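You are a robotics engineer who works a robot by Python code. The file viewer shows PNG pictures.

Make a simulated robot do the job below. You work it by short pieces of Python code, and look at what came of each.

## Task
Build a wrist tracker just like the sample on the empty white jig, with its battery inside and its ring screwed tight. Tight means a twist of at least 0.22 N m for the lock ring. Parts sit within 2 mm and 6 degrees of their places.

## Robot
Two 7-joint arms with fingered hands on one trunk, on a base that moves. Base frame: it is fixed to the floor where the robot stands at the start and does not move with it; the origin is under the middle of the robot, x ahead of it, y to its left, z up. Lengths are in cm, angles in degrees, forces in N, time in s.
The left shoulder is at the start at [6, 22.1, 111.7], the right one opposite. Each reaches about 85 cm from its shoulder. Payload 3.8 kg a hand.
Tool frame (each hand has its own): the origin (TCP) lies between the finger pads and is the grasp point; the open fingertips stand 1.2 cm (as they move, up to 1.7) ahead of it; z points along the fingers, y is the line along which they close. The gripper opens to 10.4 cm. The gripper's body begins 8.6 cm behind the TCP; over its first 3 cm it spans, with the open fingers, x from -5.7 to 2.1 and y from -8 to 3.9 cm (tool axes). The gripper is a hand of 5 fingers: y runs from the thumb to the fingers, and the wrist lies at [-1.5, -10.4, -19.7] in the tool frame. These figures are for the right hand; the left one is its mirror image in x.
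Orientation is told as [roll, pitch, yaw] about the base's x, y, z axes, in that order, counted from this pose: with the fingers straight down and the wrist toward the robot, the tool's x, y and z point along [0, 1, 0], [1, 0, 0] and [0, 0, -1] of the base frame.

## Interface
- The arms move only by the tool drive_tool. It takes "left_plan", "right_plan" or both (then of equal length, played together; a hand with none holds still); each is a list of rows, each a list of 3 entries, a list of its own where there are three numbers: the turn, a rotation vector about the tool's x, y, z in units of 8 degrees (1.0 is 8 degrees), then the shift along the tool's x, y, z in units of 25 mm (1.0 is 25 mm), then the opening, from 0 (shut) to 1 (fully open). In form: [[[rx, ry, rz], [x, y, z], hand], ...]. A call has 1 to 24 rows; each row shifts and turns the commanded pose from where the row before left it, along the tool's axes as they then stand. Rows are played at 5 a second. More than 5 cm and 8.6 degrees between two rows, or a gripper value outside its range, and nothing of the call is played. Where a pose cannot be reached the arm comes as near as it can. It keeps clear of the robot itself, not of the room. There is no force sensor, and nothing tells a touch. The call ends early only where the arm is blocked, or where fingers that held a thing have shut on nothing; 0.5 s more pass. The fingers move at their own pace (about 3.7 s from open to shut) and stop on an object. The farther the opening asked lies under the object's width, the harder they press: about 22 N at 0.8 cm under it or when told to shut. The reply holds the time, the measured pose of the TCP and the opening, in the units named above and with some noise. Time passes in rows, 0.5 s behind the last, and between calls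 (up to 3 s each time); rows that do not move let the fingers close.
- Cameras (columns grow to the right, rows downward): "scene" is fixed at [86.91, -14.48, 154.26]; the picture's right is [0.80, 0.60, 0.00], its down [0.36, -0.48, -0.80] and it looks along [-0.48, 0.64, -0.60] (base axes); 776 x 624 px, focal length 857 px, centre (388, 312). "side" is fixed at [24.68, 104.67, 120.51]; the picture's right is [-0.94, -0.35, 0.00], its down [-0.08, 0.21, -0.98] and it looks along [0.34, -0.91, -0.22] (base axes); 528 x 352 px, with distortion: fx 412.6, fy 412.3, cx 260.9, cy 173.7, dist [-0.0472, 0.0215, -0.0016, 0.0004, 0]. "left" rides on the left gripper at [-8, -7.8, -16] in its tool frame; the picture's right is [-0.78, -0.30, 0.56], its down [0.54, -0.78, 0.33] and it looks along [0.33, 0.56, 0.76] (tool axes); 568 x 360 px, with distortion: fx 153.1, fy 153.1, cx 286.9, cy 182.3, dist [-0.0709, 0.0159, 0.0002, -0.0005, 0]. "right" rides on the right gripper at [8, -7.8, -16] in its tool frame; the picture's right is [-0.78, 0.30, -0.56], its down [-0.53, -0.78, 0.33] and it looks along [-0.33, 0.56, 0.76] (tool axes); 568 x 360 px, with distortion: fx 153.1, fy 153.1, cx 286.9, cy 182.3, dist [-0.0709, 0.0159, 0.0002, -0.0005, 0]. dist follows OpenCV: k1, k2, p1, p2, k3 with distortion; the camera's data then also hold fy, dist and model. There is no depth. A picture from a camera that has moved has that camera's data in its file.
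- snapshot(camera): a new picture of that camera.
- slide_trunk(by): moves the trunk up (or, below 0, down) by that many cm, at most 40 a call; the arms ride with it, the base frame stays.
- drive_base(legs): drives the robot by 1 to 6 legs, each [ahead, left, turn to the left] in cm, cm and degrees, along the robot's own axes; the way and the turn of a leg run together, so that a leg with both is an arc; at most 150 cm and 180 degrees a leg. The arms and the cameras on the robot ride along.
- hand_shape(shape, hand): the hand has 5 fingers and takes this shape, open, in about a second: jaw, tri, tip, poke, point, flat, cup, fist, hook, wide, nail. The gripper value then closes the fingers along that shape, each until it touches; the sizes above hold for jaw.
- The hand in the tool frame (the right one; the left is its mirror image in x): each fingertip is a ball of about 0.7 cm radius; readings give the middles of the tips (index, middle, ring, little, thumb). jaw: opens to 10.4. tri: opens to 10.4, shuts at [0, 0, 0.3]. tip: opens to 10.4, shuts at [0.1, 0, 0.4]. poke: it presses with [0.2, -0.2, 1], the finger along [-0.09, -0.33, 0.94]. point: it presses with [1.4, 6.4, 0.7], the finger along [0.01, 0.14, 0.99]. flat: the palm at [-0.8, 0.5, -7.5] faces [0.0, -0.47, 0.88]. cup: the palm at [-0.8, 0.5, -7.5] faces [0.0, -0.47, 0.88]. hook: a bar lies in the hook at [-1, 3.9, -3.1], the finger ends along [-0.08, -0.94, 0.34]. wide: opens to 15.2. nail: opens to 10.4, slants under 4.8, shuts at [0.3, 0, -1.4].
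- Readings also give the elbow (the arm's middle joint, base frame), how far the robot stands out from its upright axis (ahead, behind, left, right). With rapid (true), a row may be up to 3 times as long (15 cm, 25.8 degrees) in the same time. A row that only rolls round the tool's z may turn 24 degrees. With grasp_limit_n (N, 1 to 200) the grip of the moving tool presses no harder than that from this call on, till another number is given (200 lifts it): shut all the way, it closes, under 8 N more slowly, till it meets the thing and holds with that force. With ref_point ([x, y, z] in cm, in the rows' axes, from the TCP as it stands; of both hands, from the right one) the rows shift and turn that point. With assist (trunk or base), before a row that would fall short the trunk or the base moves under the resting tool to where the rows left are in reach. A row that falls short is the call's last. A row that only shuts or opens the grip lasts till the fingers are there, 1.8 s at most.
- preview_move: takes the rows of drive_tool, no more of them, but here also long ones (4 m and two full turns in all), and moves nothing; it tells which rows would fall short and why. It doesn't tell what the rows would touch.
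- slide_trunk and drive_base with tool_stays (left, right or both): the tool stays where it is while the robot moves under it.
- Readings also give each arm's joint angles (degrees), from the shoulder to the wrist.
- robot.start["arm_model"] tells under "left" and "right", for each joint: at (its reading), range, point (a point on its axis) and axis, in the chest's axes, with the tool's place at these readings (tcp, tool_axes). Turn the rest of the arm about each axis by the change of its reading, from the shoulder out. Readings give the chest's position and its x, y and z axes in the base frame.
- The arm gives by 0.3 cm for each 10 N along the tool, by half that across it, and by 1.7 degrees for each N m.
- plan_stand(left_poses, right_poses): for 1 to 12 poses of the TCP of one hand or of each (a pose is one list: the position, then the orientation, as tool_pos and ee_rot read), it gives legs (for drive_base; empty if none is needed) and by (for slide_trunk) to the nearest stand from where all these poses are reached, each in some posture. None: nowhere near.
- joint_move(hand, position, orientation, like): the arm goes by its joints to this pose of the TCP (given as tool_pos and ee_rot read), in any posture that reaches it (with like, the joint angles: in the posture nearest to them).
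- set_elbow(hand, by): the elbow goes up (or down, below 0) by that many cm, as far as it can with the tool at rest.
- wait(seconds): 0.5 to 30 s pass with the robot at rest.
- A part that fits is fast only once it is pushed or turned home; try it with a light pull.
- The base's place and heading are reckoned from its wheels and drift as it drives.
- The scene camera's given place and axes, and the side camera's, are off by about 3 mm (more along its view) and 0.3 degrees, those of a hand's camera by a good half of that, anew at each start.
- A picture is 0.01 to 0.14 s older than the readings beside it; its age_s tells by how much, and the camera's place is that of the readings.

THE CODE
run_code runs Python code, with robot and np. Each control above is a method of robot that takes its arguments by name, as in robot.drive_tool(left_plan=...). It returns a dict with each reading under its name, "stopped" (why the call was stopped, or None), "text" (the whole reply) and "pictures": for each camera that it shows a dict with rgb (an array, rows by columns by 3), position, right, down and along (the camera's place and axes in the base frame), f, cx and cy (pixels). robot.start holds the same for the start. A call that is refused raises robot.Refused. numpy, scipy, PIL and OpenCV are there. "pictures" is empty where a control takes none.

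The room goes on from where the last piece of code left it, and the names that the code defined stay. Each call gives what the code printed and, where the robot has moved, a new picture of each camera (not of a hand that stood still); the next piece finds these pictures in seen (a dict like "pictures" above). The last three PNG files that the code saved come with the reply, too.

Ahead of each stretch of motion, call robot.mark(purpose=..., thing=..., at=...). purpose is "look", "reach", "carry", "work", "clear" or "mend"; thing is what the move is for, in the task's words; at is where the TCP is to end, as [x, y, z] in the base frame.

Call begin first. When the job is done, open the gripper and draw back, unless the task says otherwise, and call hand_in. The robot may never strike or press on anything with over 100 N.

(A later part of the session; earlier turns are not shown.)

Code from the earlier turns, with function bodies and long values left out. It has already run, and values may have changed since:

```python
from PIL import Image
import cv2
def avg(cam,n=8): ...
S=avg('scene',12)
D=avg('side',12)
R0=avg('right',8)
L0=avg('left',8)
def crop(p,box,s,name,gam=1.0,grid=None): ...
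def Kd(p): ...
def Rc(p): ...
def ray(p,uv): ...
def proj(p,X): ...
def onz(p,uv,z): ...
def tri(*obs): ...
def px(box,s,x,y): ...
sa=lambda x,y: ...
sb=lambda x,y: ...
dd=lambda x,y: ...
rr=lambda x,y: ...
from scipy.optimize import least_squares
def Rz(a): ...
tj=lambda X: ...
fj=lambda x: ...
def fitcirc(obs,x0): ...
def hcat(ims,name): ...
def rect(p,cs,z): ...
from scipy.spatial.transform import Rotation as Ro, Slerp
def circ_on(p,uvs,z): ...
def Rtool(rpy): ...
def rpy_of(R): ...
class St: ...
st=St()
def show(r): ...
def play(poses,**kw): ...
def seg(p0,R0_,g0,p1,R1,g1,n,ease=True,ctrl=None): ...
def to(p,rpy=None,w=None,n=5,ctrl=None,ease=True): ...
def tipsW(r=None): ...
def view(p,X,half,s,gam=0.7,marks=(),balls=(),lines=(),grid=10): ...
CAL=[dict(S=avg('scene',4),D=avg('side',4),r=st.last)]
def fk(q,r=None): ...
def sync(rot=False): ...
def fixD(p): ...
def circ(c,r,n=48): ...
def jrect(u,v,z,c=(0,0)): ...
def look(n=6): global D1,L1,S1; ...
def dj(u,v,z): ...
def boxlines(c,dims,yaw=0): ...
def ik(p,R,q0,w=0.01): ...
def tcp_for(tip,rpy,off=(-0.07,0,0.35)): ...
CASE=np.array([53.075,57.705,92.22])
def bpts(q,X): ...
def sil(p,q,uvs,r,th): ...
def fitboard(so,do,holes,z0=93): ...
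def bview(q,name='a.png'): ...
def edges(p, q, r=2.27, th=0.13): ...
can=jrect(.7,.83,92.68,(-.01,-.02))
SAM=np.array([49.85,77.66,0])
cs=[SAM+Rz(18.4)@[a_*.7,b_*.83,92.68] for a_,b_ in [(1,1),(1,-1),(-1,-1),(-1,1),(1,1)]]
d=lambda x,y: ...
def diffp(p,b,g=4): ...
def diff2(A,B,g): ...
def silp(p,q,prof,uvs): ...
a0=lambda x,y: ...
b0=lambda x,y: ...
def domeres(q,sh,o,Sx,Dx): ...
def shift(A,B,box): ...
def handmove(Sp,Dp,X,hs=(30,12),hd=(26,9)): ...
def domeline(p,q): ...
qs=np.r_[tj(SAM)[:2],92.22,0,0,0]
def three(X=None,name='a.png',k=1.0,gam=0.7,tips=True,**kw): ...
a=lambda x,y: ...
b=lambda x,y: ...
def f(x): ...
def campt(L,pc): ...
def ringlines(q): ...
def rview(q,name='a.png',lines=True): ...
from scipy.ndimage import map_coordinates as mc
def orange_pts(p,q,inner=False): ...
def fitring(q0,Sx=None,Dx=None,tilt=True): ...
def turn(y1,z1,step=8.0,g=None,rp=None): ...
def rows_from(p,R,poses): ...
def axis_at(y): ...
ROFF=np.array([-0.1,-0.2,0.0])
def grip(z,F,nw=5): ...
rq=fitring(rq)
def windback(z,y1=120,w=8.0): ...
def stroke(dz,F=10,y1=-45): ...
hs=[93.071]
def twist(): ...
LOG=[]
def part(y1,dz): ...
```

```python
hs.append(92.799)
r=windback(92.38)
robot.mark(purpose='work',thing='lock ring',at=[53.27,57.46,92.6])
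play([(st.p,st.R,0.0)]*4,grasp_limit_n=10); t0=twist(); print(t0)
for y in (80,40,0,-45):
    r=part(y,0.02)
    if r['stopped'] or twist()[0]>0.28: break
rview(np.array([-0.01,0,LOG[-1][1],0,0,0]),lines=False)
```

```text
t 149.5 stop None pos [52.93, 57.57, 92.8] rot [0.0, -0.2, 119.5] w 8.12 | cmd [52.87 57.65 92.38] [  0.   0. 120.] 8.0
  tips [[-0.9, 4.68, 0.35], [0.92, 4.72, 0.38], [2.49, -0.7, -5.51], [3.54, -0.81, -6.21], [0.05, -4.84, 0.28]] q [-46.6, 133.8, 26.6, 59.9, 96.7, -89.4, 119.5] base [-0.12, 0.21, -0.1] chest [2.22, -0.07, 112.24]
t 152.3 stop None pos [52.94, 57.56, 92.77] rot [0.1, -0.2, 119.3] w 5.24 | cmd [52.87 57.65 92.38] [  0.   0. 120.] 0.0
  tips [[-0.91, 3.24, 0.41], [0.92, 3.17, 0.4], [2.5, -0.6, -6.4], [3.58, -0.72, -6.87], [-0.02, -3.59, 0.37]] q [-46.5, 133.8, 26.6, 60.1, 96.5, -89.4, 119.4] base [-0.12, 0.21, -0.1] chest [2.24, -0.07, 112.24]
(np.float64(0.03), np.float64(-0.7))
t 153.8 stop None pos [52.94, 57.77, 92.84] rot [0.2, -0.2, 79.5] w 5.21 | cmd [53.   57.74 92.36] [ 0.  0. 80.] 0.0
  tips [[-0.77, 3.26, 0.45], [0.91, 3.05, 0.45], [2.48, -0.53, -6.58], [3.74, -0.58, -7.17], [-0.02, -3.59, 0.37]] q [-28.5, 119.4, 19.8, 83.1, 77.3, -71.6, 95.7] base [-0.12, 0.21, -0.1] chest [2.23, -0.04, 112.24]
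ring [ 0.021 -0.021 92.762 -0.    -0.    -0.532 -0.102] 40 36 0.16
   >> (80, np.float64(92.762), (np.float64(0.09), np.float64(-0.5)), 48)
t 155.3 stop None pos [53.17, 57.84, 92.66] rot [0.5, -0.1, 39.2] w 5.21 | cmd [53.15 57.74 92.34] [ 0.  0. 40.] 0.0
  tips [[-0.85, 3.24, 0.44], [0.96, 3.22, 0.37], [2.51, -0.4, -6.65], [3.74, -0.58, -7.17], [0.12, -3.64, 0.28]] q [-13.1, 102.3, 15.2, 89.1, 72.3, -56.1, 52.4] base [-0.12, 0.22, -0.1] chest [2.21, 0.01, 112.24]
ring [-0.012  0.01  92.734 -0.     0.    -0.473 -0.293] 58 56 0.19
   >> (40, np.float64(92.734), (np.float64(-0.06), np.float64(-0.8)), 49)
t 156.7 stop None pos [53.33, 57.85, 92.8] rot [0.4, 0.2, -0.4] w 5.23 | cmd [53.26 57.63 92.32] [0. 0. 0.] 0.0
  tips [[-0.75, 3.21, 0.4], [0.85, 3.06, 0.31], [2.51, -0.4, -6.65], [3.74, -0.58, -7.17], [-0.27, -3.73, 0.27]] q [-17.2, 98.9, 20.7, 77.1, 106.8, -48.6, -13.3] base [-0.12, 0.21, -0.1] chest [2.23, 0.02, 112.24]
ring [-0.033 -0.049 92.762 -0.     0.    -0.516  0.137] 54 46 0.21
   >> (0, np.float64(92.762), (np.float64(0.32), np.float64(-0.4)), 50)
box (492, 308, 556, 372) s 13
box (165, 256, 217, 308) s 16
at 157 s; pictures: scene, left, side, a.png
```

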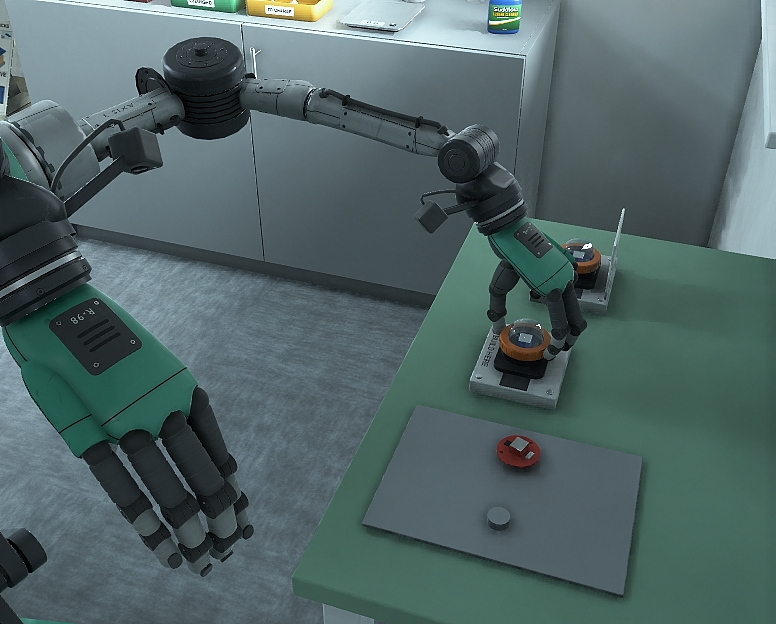

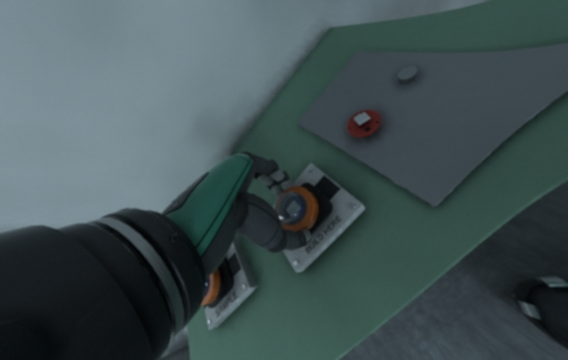

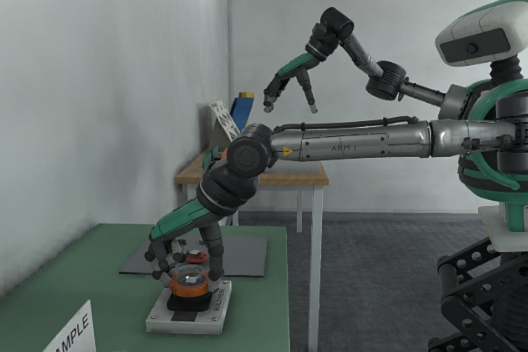

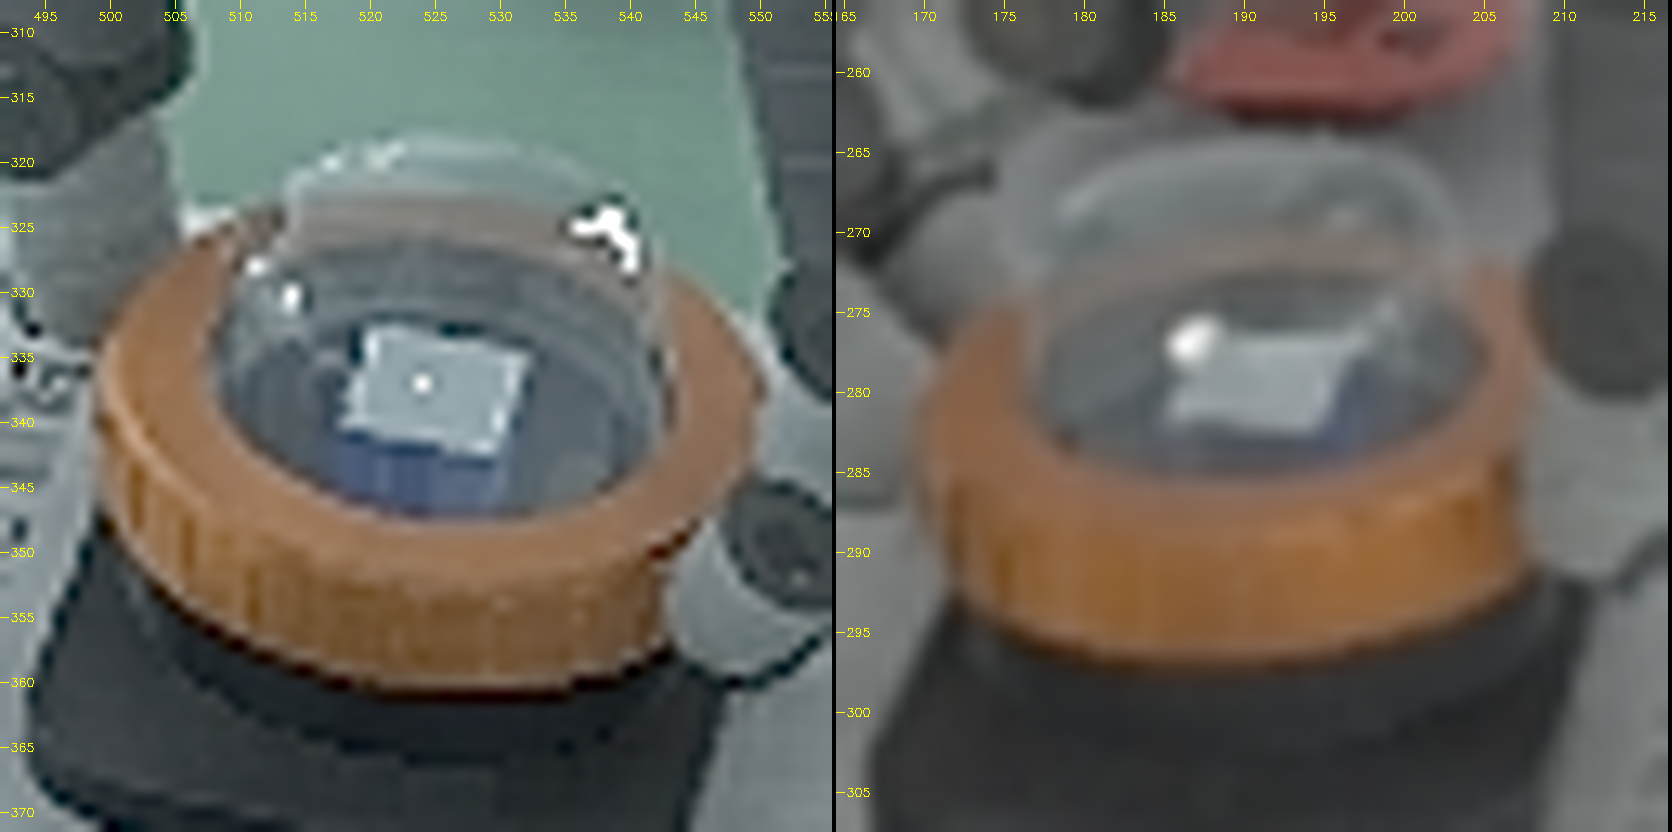

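```python
def strip(p,a0,a1,z=92.75):
    an=np.radians(np.arange(a0,a1,0.5)); rows=[]
    for dz in np.linspace(0.25,0.9,8):
        Wp=np.array([fj([-0.01+2.93*np.cos(t),2.93*np.sin(t),z-dz]) for t in an]); U=proj(p,Wp)
        rows.append(mc(p['f32'].mean(2),[U[:,1],U[:,0]],order=3))
    return np.mean(rows,0)
KN=[(0,S1,D1)]
def tight(y,**kw):
    r=play(turn(y,st.p[2],step=4)+[turn(y,st.p[2],step=4)[-1]],**kw); look(8); KN.append((y,S1,D1)); print('>>',y,twist())
    Xc=np.array([CASE[0],CASE[1],92.3])
    dS=dict(S1); dS['f32']=np.clip(128+6*(S1['f32']-KN[-2][1]['f32']),0,255)
    hcat([view(KN[-2][1],Xc,30,9,.6),view(S1,Xc,30,9,.6),view(dS,Xc,30,9,1)],'a.png')
    from scipy.ndimage import gaussian_filter1d as gf
    hp=lambda s:s-gf(s,12)
    for i,(a0,a1) in ((1,(225,315)),(2,(60,140))):
        A,B=hp(strip(KN[-2][i],a0,a1)),hp(strip(KN[-1][i],a0,a1)); print('knurl corr',np.corrcoef(A,B)[0,1].round(2),A.std().round(2),B.std().round(2))
    return r
r=tight(-12)
```

```text
t 157.7 stop None pos [53.38, 57.8, 92.85] rot [0.2, -0.3, -12.0] w 5.19 | cmd [53.28 57.59 92.32] [  0.   0. -12.] 0.0
  tips [[-0.86, 3.2, 0.46], [0.97, 2.96, 0.42], [2.51, -0.4, -6.65], [3.74, -0.58, -7.17], [-0.31, -3.75, 0.26]] q [-25.0, 101.4, 25.6, 70.6, 122.2, -51.0, -34.5] base [-0.12, 0.21, -0.1] chest [2.25, -0.04, 112.23]
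>> -12 (np.float64(0.36), np.float64(0.0))
box (494, 310, 554, 370) s 9
box (494, 310, 554, 370) s 9
box (494, 310, 554, 370) s 9
knurl corr -0.09 3.8 5.42
knurl corr 0.37 1.63 1.83
at 158 s; pictures: scene, left, side, a.png
```

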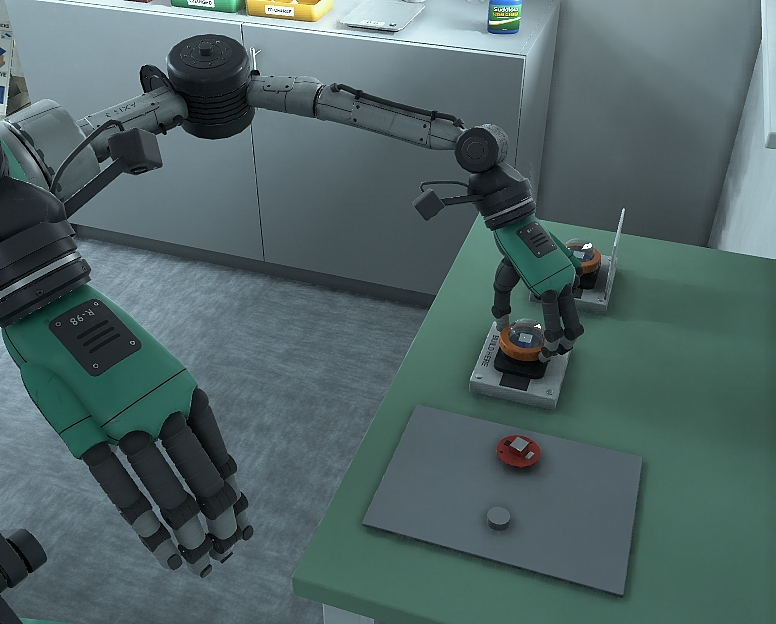

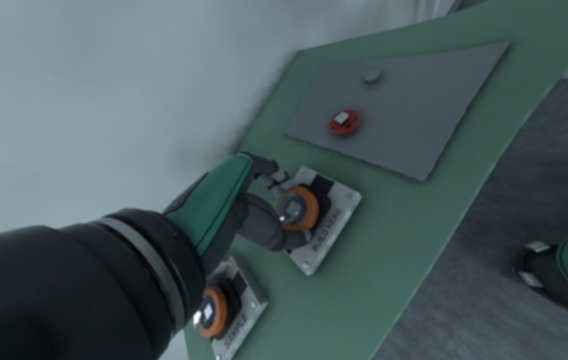

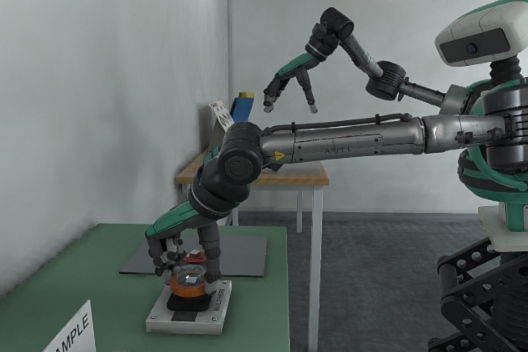

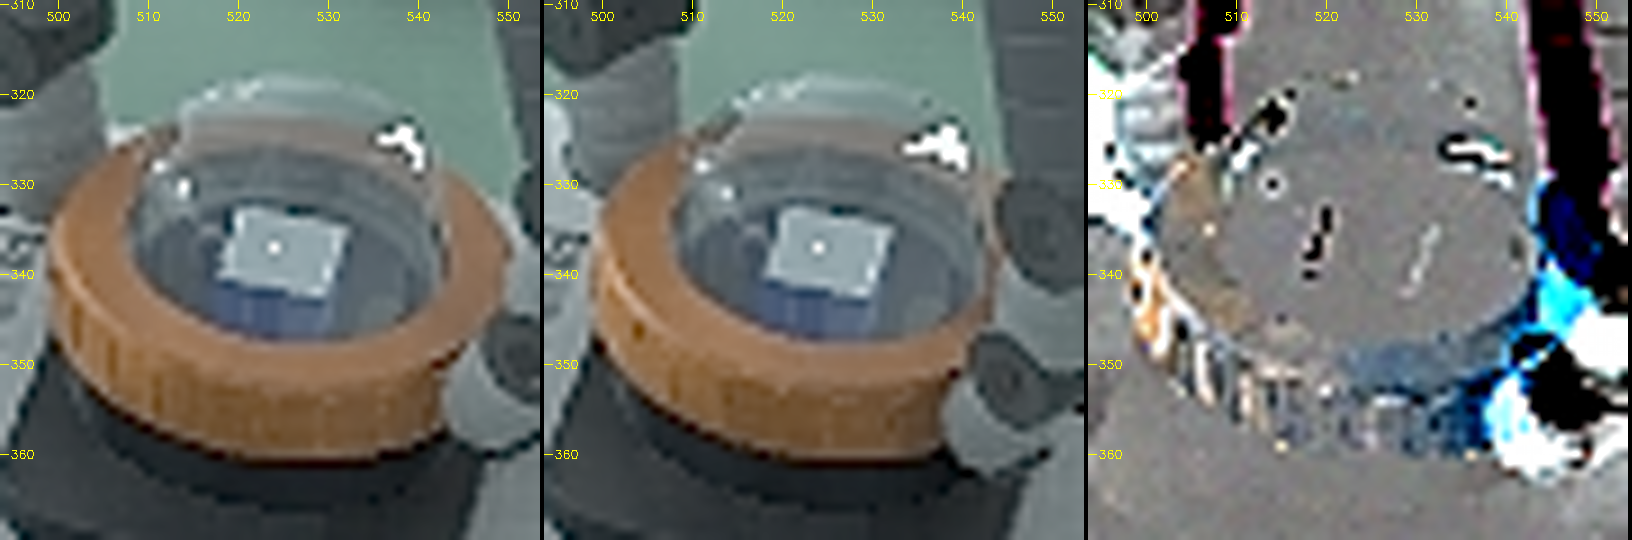

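```python
r=tight(-22)
for c in CAL[-12:]:
    rr_=c['r']; print(rr_['time_s'],rr_['left_ee_rot'],rpy_of(fk(rr_['left_joint angles'],rr_)[1]).round(2), rpy_of(Rc(c['L']).T@(Rc(L0)@Rtool(robot.start['left_ee_rot']))).round(2))
```

```text
t 158.9 stop None pos [53.35, 57.62, 92.82] rot [0.3, 0.0, -21.8] w 5.11 | cmd [53.28 57.55 92.32] [  0.   0. -22.] 0.0
  tips [[-0.86, 3.2, 0.46], [0.95, 3.01, 0.48], [2.51, -0.4, -6.65], [3.74, -0.58, -7.17], [-0.1, -3.71, 0.32]] q [-33.0, 104.9, 30.2, 64.0, 133.6, -55.5, -50.4] base [-0.12, 0.21, -0.1] chest [2.22, -0.03, 112.24]

Python died in this piece (out of memory, or a crash in a library). The names are as they were before it; the robot is as its last call left it.
at 159 s; pictures: scene, left, side
```

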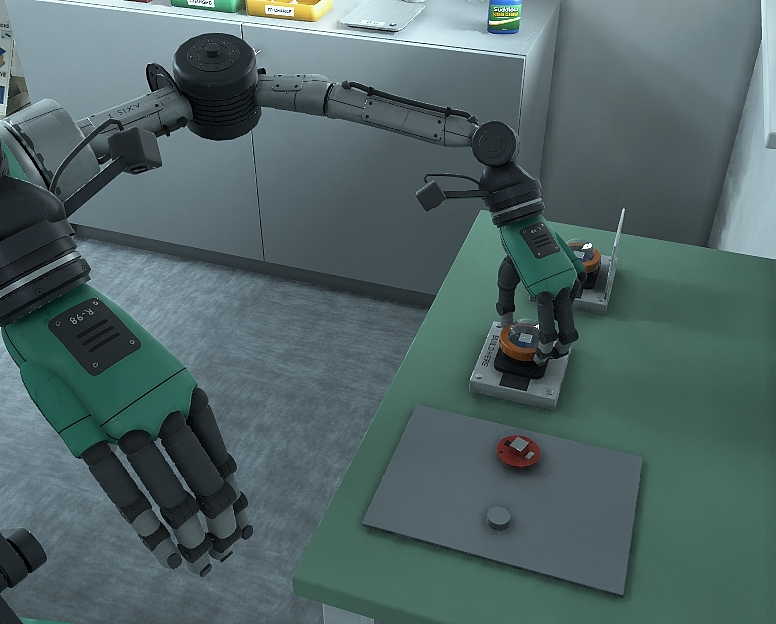

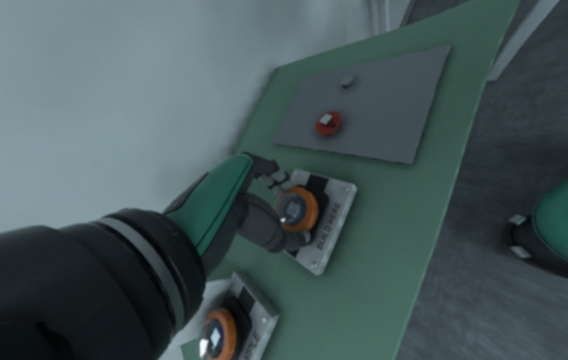

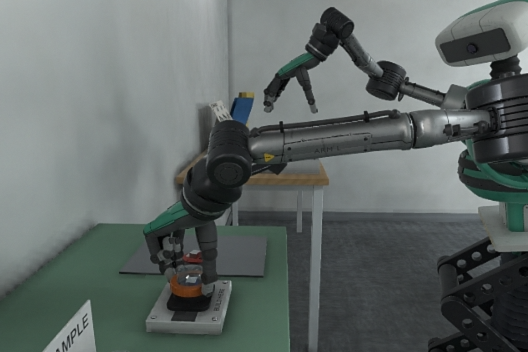

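```python
import gc
for c in CAL:
    for k in 'SDL':
        if k in c: c[k].pop('all',None)
del CAL[:-12]
for p in (S,D,R0,L0): p.pop('all',None)
gc.collect()
def avg(cam,n=8):
    acc=0
    for i in range(n):
        p=robot.snapshot(camera=cam)['pictures'][cam]; acc=acc+p['rgb'].astype(np.float32)
    q=dict(p); q['f32']=acc/n; q['rgb']=q['f32'].astype(np.uint8); return q
print(rpy_of(st.R))
if abs(rpy_of(st.R)[2]+22)>1:
    st.p,st.R,_=turn(-22,st.p[2],step=4)[-1]
print(st.p,rpy_of(st.R))
for c in CAL[-12:]:
    rr_=c['r']; print(rr_['time_s'],rr_['left_ee_rot'],rpy_of(fk(rr_['left_joint angles'],rr_)[1]).round(2), rpy_of(Rc(c['L']).T@(Rc(L0)@Rtool(robot.start['left_ee_rot']))).round(2))
look(8); KN.append((-22,S1,D1))
from scipy.ndimage import gaussian_filter1d as gf
def cmp():
    Xc=np.array([CASE[0],CASE[1],92.3])
    dS=dict(S1); dS['f32']=np.clip(128+6*(S1['f32']-KN[-2][1]['f32']),0,255)
    hcat([view(KN[-2][1],Xc,30,9,.6),view(S1,Xc,30,9,.6),view(dS,Xc,30,9,1)],'a.png')
    hp=lambda s:s-gf(s,12)
    for i,(a0,a1) in ((1,(205,280)),(2,(60,130))):
        A,B=hp(strip(KN[-2][i],a0,a1)),hp(strip(KN[-1][i],a0,a1)); print('knurl corr',np.corrcoef(A,B)[0,1].round(2),A.std().round(2),B.std().round(2))
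cmp(); print(rpy_of(Rc(L1).T@(Rc(L0)@Rtool(robot.start['left_ee_rot']))).round(2))
```

```text
[  0.   0. -12.]
[53.283 57.548 92.32 ] [  0.   0. -22.]
90.1 [0.1, -0.1, 120.0] [  0.05  -0.12 119.88] [  0.05  -0.26 119.93]
97.1 [0.1, -0.1, -45.2] [  0.28  -0.27 -45.2 ] [  0.19  -0.31 -45.18]
108.9 [-0.2, 0.0, -45.4] [ -0.16  -0.17 -45.3 ] [ -0.31  -0.28 -45.42]
120.7 [0.4, 0.1, -45.1] [  0.28   0.12 -45.08] [  0.27  -0.01 -45.2 ]
132.4 [0.1, 0.1, -45.6] [  0.1    0.02 -45.48] [  0.18  -0.09 -45.61]
141.0 [0.0, 0.1, 64.5] [ 0.18  0.1  64.44] [-0.07  0.02 64.49]
142.9 [0.2, 0.0, 9.6] [ 0.24 -0.04  9.6 ] [ 0.2  -0.11  9.52]
144.9 [0.1, -0.2, -45.6] [  0.03  -0.15 -45.59] [  0.01  -0.28 -45.66]
153.8 [0.2, -0.2, 79.5] [ 0.12 -0.06 79.38] [ 0.19 -0.22 79.28]
155.3 [0.5, -0.1, 39.2] [ 0.43 -0.09 39.21] [ 0.45 -0.24 39.13]
156.7 [0.4, 0.2, -0.4] [ 0.42  0.04 -0.35] [ 0.39 -0.05 -0.47]
157.7 [0.2, -0.3, -12.0] [  0.2   -0.25 -12.05] [  0.17  -0.44 -12.15]
box (494, 310, 554, 370) s 9
box (494, 310, 554, 370) s 9
box (494, 310, 554, 370) s 9
knurl corr -0.47 3.86 6.72
knurl corr -0.02 2.05 1.73
[  0.22  -0.15 -21.78]
at 159 s; pictures: a.png
```

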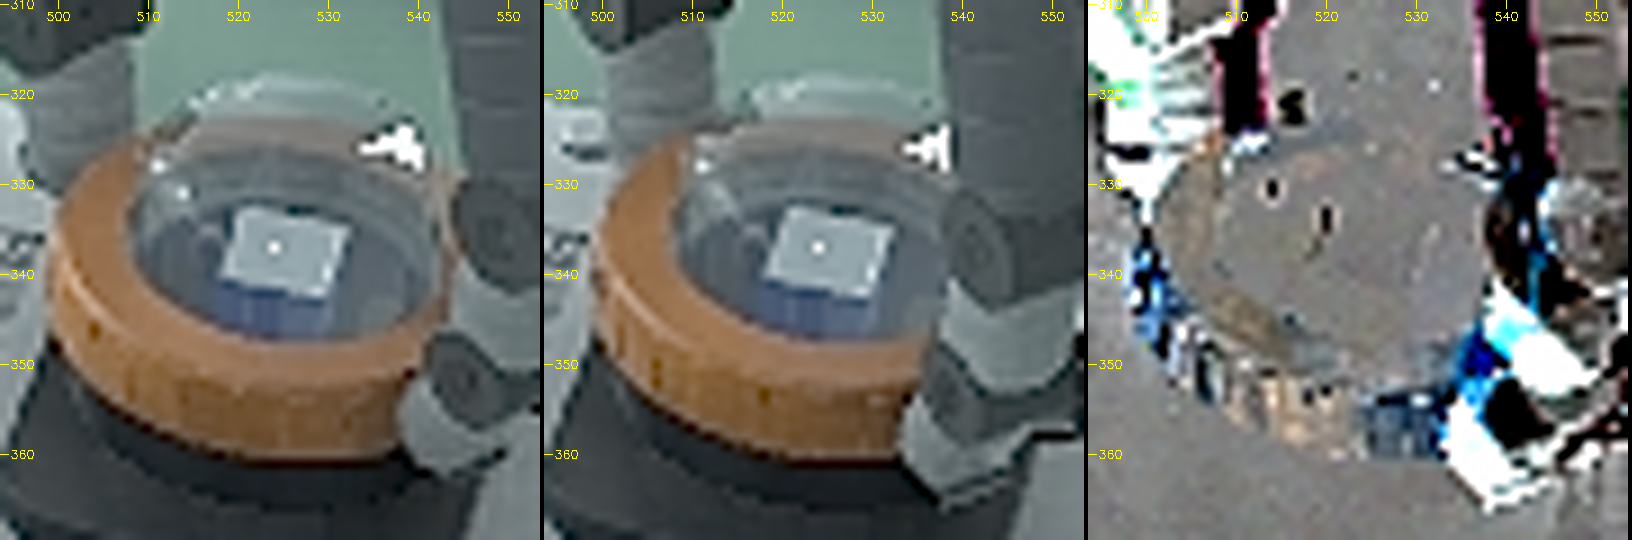

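```python
def tight(y,**kw):
    T_=turn(y,st.p[2],step=4); r=play(T_+[T_[-1]],**kw); look(8); KN.append((y,S1,D1)); print('>>',y,twist()); cmp(); return r
r=tight(-30)
```

```text
t 159.9 stop None pos [53.41, 57.75, 92.75] rot [0.4, -0.2, -30.0] w 5.01 | cmd [53.28 57.52 92.32] [  0.   0. -30.] 0.0
  tips [[-0.86, 3.2, 0.46], [0.95, 3.01, 0.48], [2.51, -0.4, -6.65], [3.74, -0.58, -7.17], [0.3, -3.53, 0.3]] q [-39.7, 107.8, 34.0, 57.4, 141.7, -60.9, -62.9] base [-0.11, 0.22, -0.1] chest [2.24, 0.14, 112.03]
>> -30 (np.float64(-0.26), np.float64(-0.0))
box (494, 310, 554, 370) s 9
box (494, 310, 554, 370) s 9
box (494, 310, 554, 370) s 9
knurl corr 0.96 6.72 5.73
knurl corr -0.09 1.73 5.54
at 160 s; pictures: scene, left, side, a.png
```

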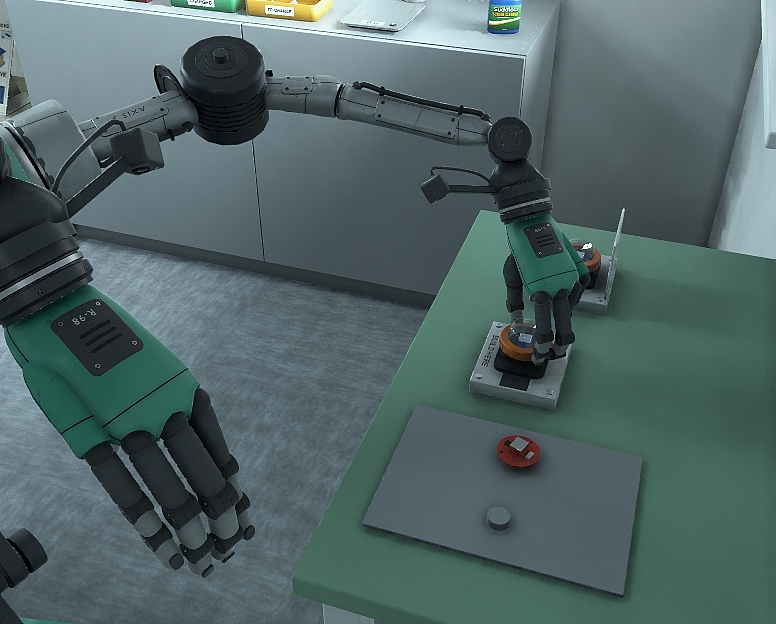

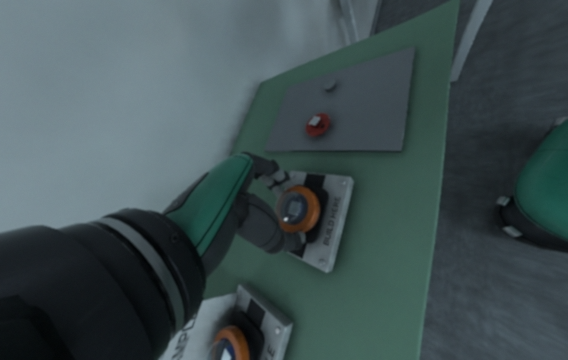

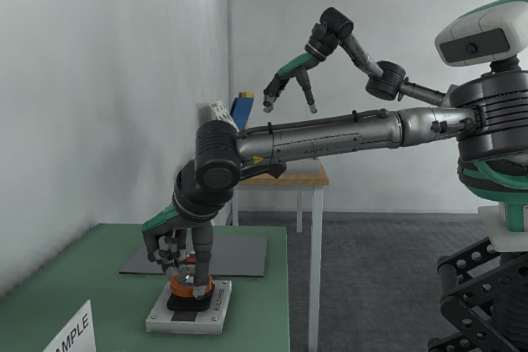

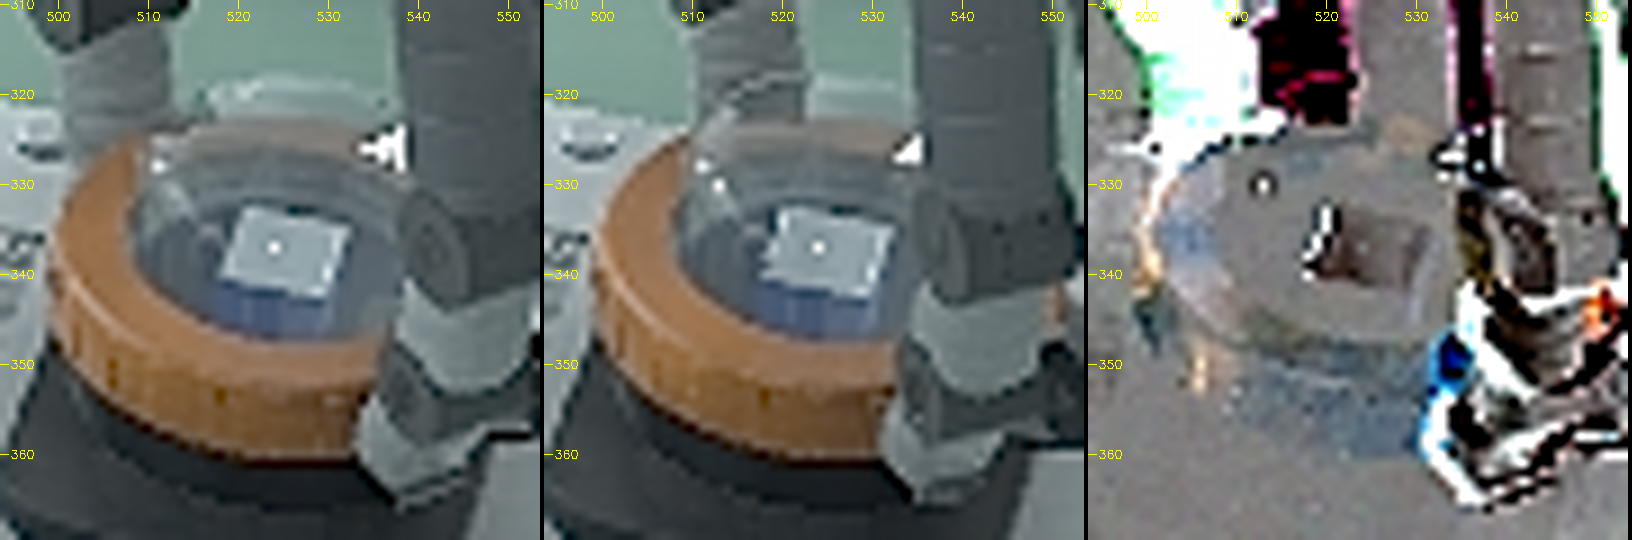

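```python
camyaw=lambda:rpy_of(Rc(L1).T@(Rc(L0)@Rtool(robot.start['left_ee_rot']))).round(2)
print('before',camyaw(),rpy_of(fk(st.last['left_joint angles'])[1]).round(2)); Lh=L1
robot.mark(purpose='clear',thing='lock ring',at=[47,54,106])
r=play([(st.p,st.R,8.2/10.4)]*7)
look(8); KN.append(('open',S1,D1)); cmp()
print('after',camyaw(),rpy_of(fk(st.last['left_joint angles'])[1]).round(2))
# true hand rotation from the hand camera's far background
g0,g1=[cv2.cvtColor(p['rgb'],cv2.COLOR_RGB2GRAY) for p in (Lh,L1)]
p0=cv2.goodFeaturesToTrack(g0,300,0.01,6); p1,ok,_=cv2.calcOpticalFlowPyrLK(g0,g1,p0,None,winSize=(13,13),criteria=(3,50,1e-4))
p0,p1=p0[ok==1],p1[ok==1]
Xs=[];Us=[]
for u0,u1 in zip(p0,p1):
    x,y=u0
    if x>475 and 60<y<300: Xs.append(onz(Lh,u0,15)); Us.append(u1)
    elif 270<x<420 and 40<y<165 and not (x<290 and y>145): Xs.append(onz(Lh,u0,89)); Us.append(u1)
    elif 322<x<360 and 170<y<275: Xs.append(onz(Lh,u0,89.7)); Us.append(u1)
def f(x):
    p=dict(Lh); M=Ro.from_rotvec(np.radians(x[:3])).as_matrix()
    for k in ('right','down','along'): p[k]=M@Lh[k]
    p['position']=Lh['position']+x[3:]; return (proj(p,Xs)-np.array(Us)).ravel()
s=least_squares(f,np.zeros(6),loss='soft_l1',f_scale=.15); print(len(Xs),'rot',s.x[:3],'shift',s.x[3:],s.fun.std())
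```

```text
before [  0.36  -0.39 -29.97] [  0.4   -0.18 -30.01]
t 162.4 stop None pos [53.31, 57.46, 92.81] rot [0.0, 0.0, -30.6] w 8.19 | cmd [53.28 57.52 92.32] [  0.   0. -30.] 8.2
  tips [[-0.89, 4.74, 0.34], [0.92, 4.7, 0.35], [2.41, -0.71, -5.62], [3.6, -0.83, -6.26], [0.09, -5.06, 0.26]] q [-40.0, 108.0, 34.1, 57.3, 142.0, -61.5, -63.2] base [-0.12, 0.21, -0.1] chest [2.17, -0.02, 112.07]
box (494, 310, 554, 370) s 9
box (494, 310, 554, 370) s 9
box (494, 310, 554, 370) s 9
knurl corr 0.98 5.73 6.59
knurl corr -0.4 5.54 1.35
after [  0.03  -0.1  -30.68] [  0.06   0.08 -30.61]
27 rot [-0.19   0.384 -0.588] shift [-0.077 -0.171  0.101] 0.3106744888225381
at 162 s; pictures: scene, left, side, a.png
```

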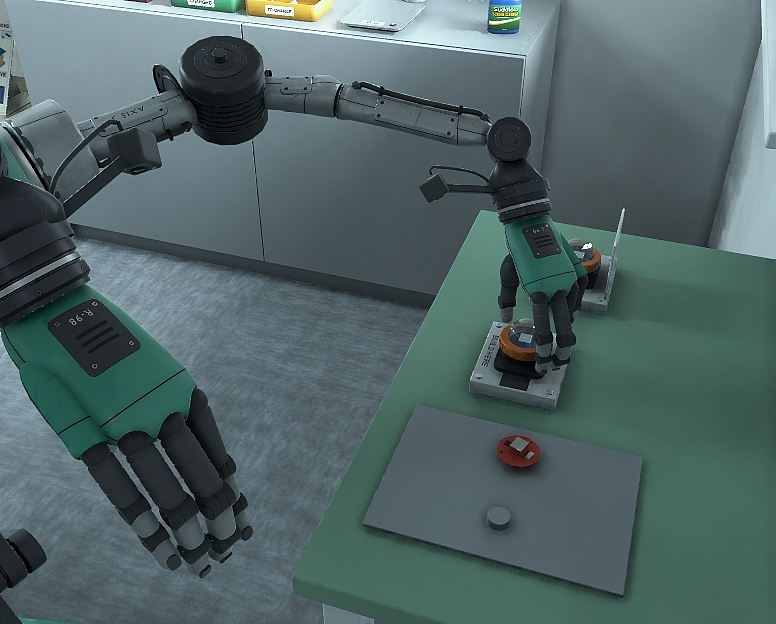

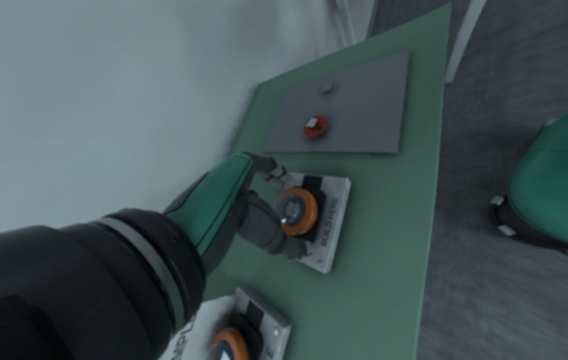

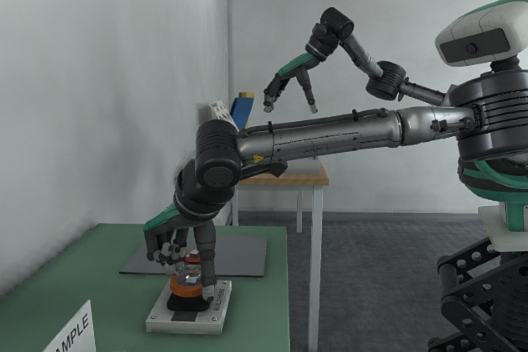

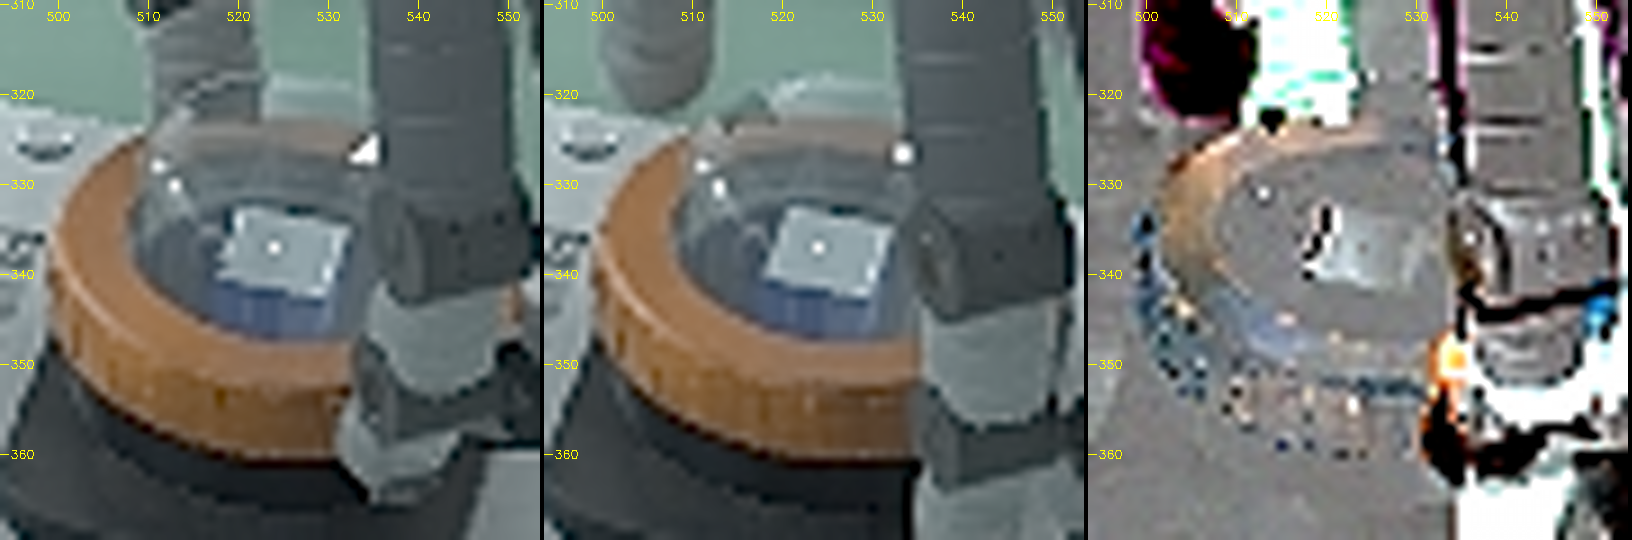

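```python
robot.mark(purpose='work',thing='lock ring',at=[53.27,57.46,92.7])
p=st.p+[0,0,-0.12]
r=play([(p,st.R,7.4/10.4)]+[(p,st.R,0.0)]*6,grasp_limit_n=17); print(twist())
r=tight(-43)
```

```text
t 165.5 stop None pos [53.34, 57.45, 92.62] rot [0.0, 0.0, -30.6] w 5.07 | cmd [53.28 57.52 92.2 ] [  0.   0. -30.] 0.0
  tips [[-0.88, 3.02, 0.43], [0.85, 3.05, 0.48], [2.55, -0.63, -6.4], [3.66, -0.57, -6.9], [-0.19, -3.71, 0.31]] q [-40.2, 107.9, 34.1, 57.5, 142.1, -61.2, -63.3] base [-0.12, 0.21, -0.1] chest [2.2, -0.04, 112.07]
(np.float64(0.18), np.float64(-0.6))
t 167.0 stop None pos [53.51, 57.64, 92.58] rot [0.2, -0.1, -42.9] w 4.99 | cmd [53.27 57.47 92.2 ] [  0.   0. -43.] 0.0
  tips [[-0.79, 3.14, 0.36], [0.96, 2.9, 0.44], [2.49, -0.38, -6.61], [3.68, -0.64, -7.01], [-0.29, -3.68, 0.34]] q [-51.3, 114.2, 39.5, 44.6, 152.1, -71.8, -79.8] base [-0.12, 0.22, -0.1] chest [2.27, 0.12, 112.11]
>> -43 (np.float64(0.37), np.float64(0.1))
box (494, 310, 554, 370) s 9
box (494, 310, 554, 370) s 9
box (494, 310, 554, 370) s 9
knurl corr 0.92 6.59 6.47
knurl corr -0.24 1.35 3.39
at 167 s; pictures: scene, left, side, a.png
```

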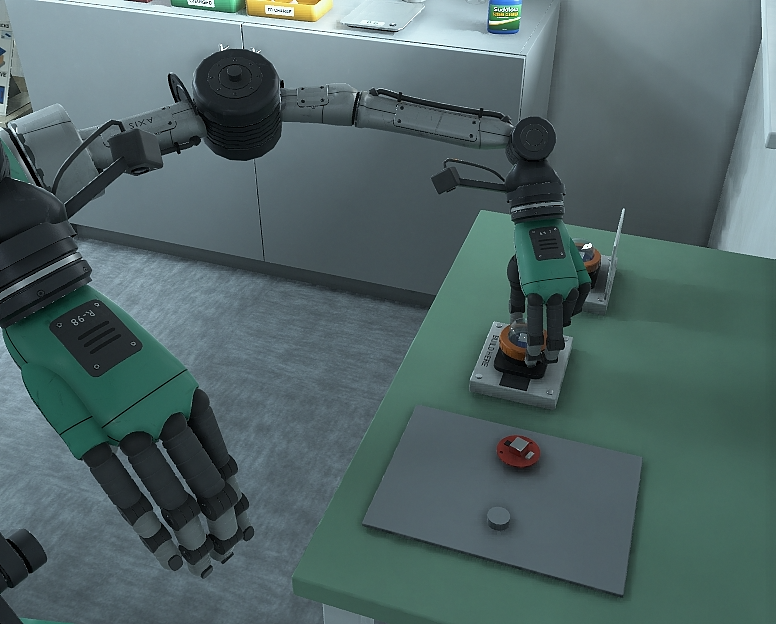

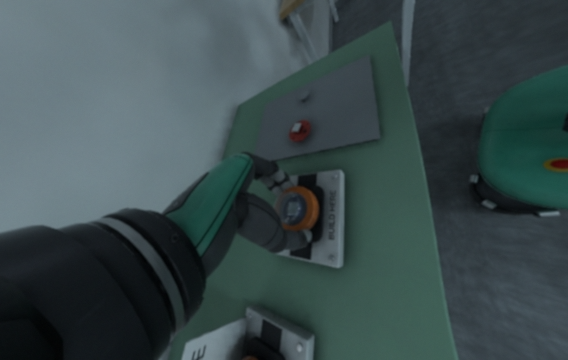

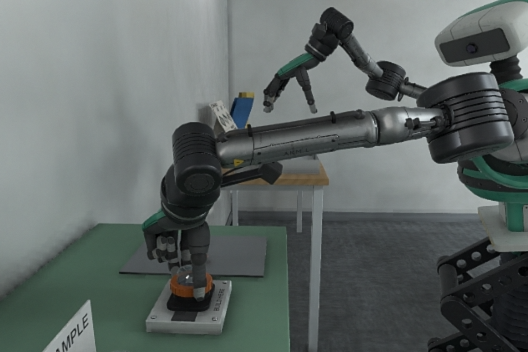

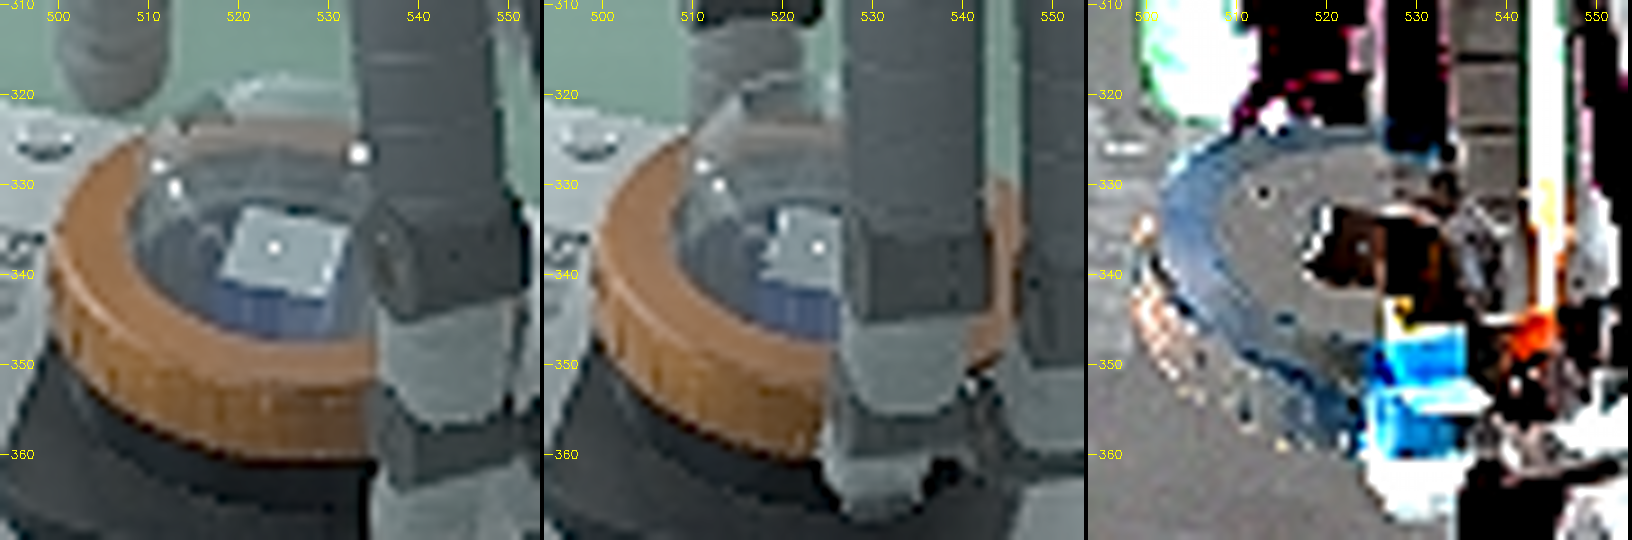

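```python
print('before',camyaw())
tg=np.array([44,51,106.])
robot.mark(purpose='clear',thing='lock ring',at=list(tg))
r=play([(st.p,st.R,8.6/10.4)]*5)
L1=avg('left',1); print('after',camyaw())
r=play(to(tg,[0,0,0],10.4,n=11,ctrl=[st.p+[0,0,8],tg+[3,2,-1]]))
look(10); KN.append(('end',S1,D1)); cmp()
q=fitring([0,0,92.75,0,0,0]); fitring(q,tilt=False)
Xc=np.array([CASE[0],CASE[1],92.5])
hcat([view(S1,Xc,36,11,.6),view(S1,SAM+[0,0,92.5],32,12.4,.6)],'a.png')
hcat([view(S1,Xc,36,11,.6,lines=domeline(S1,np.array([0,0,92.22,0,0,0]))[:1]+ringlines(np.array([0,0,92.73,0,0,0]))+[can]),view(S1,SAM+[0,0,92.5],32,12.4,.6,lines=domeline(S1,qs)[:1]+ringlines(qs+[0,0,.51,0,0,0])+[cs])],'b.png')
Image.fromarray(view(D1,Xc,30,14,.6)).save('c.png')
```

```text
before [  0.06  -0.28 -42.88]
t 169.1 stop None pos [53.37, 57.49, 92.7] rot [0.1, 0.0, -43.4] w 8.69 | cmd [53.27 57.47 92.2 ] [  0.   0. -43.] 8.6
  tips [[-0.96, 4.85, 0.33], [0.88, 5.01, 0.46], [2.49, -0.74, -5.6], [3.51, -0.84, -6.18], [-0.05, -5.08, 0.33]] q [-51.4, 114.3, 39.6, 44.4, 152.2, -72.4, -80.3] base [-0.12, 0.21, -0.1] chest [2.22, 0.04, 112.22]
after [  0.11  -0.17 -43.56]
t 171.7 stop None pos [43.91, 51.04, 106.66] rot [-0.1, -0.4, -0.5] w 10.02 | cmd [ 44.  51. 106.] [0. 0. 0.] 10.4
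  tips [[-0.85, 5.84, 0.27], [0.9, 5.87, 0.33], [2.49, -0.74, -5.6], [3.51, -0.84, -6.18], [0.04, -5.93, 0.24]] q [2.1, 76.0, 45.6, 102.4, 80.6, -91.3, 1.9] base [-0.12, 0.21, -0.1] chest [2.2, 0.03, 112.22]
box (494, 310, 554, 370) s 9
box (494, 310, 554, 370) s 9
box (494, 310, 554, 370) s 9
knurl corr 0.92 6.47 6.06
knurl corr 0.01 3.39 1.23
ring [-0.003 -0.01  92.757 -0.867 -0.021 -0.254 -0.18 ] 64 65 0.17
ring [-0.007  0.007 92.753 -0.     0.    -0.321 -0.122] 64 65 0.18
box (489, 303, 561, 375) s 11
box (545, 223, 609, 287) s 12.4
box (489, 303, 561, 375) s 11
box (545, 223, 609, 287) s 12.4
box (161, 250, 221, 310) s 14
at 172 s; pictures: scene, left, side, a.png, b.png, c.png
```

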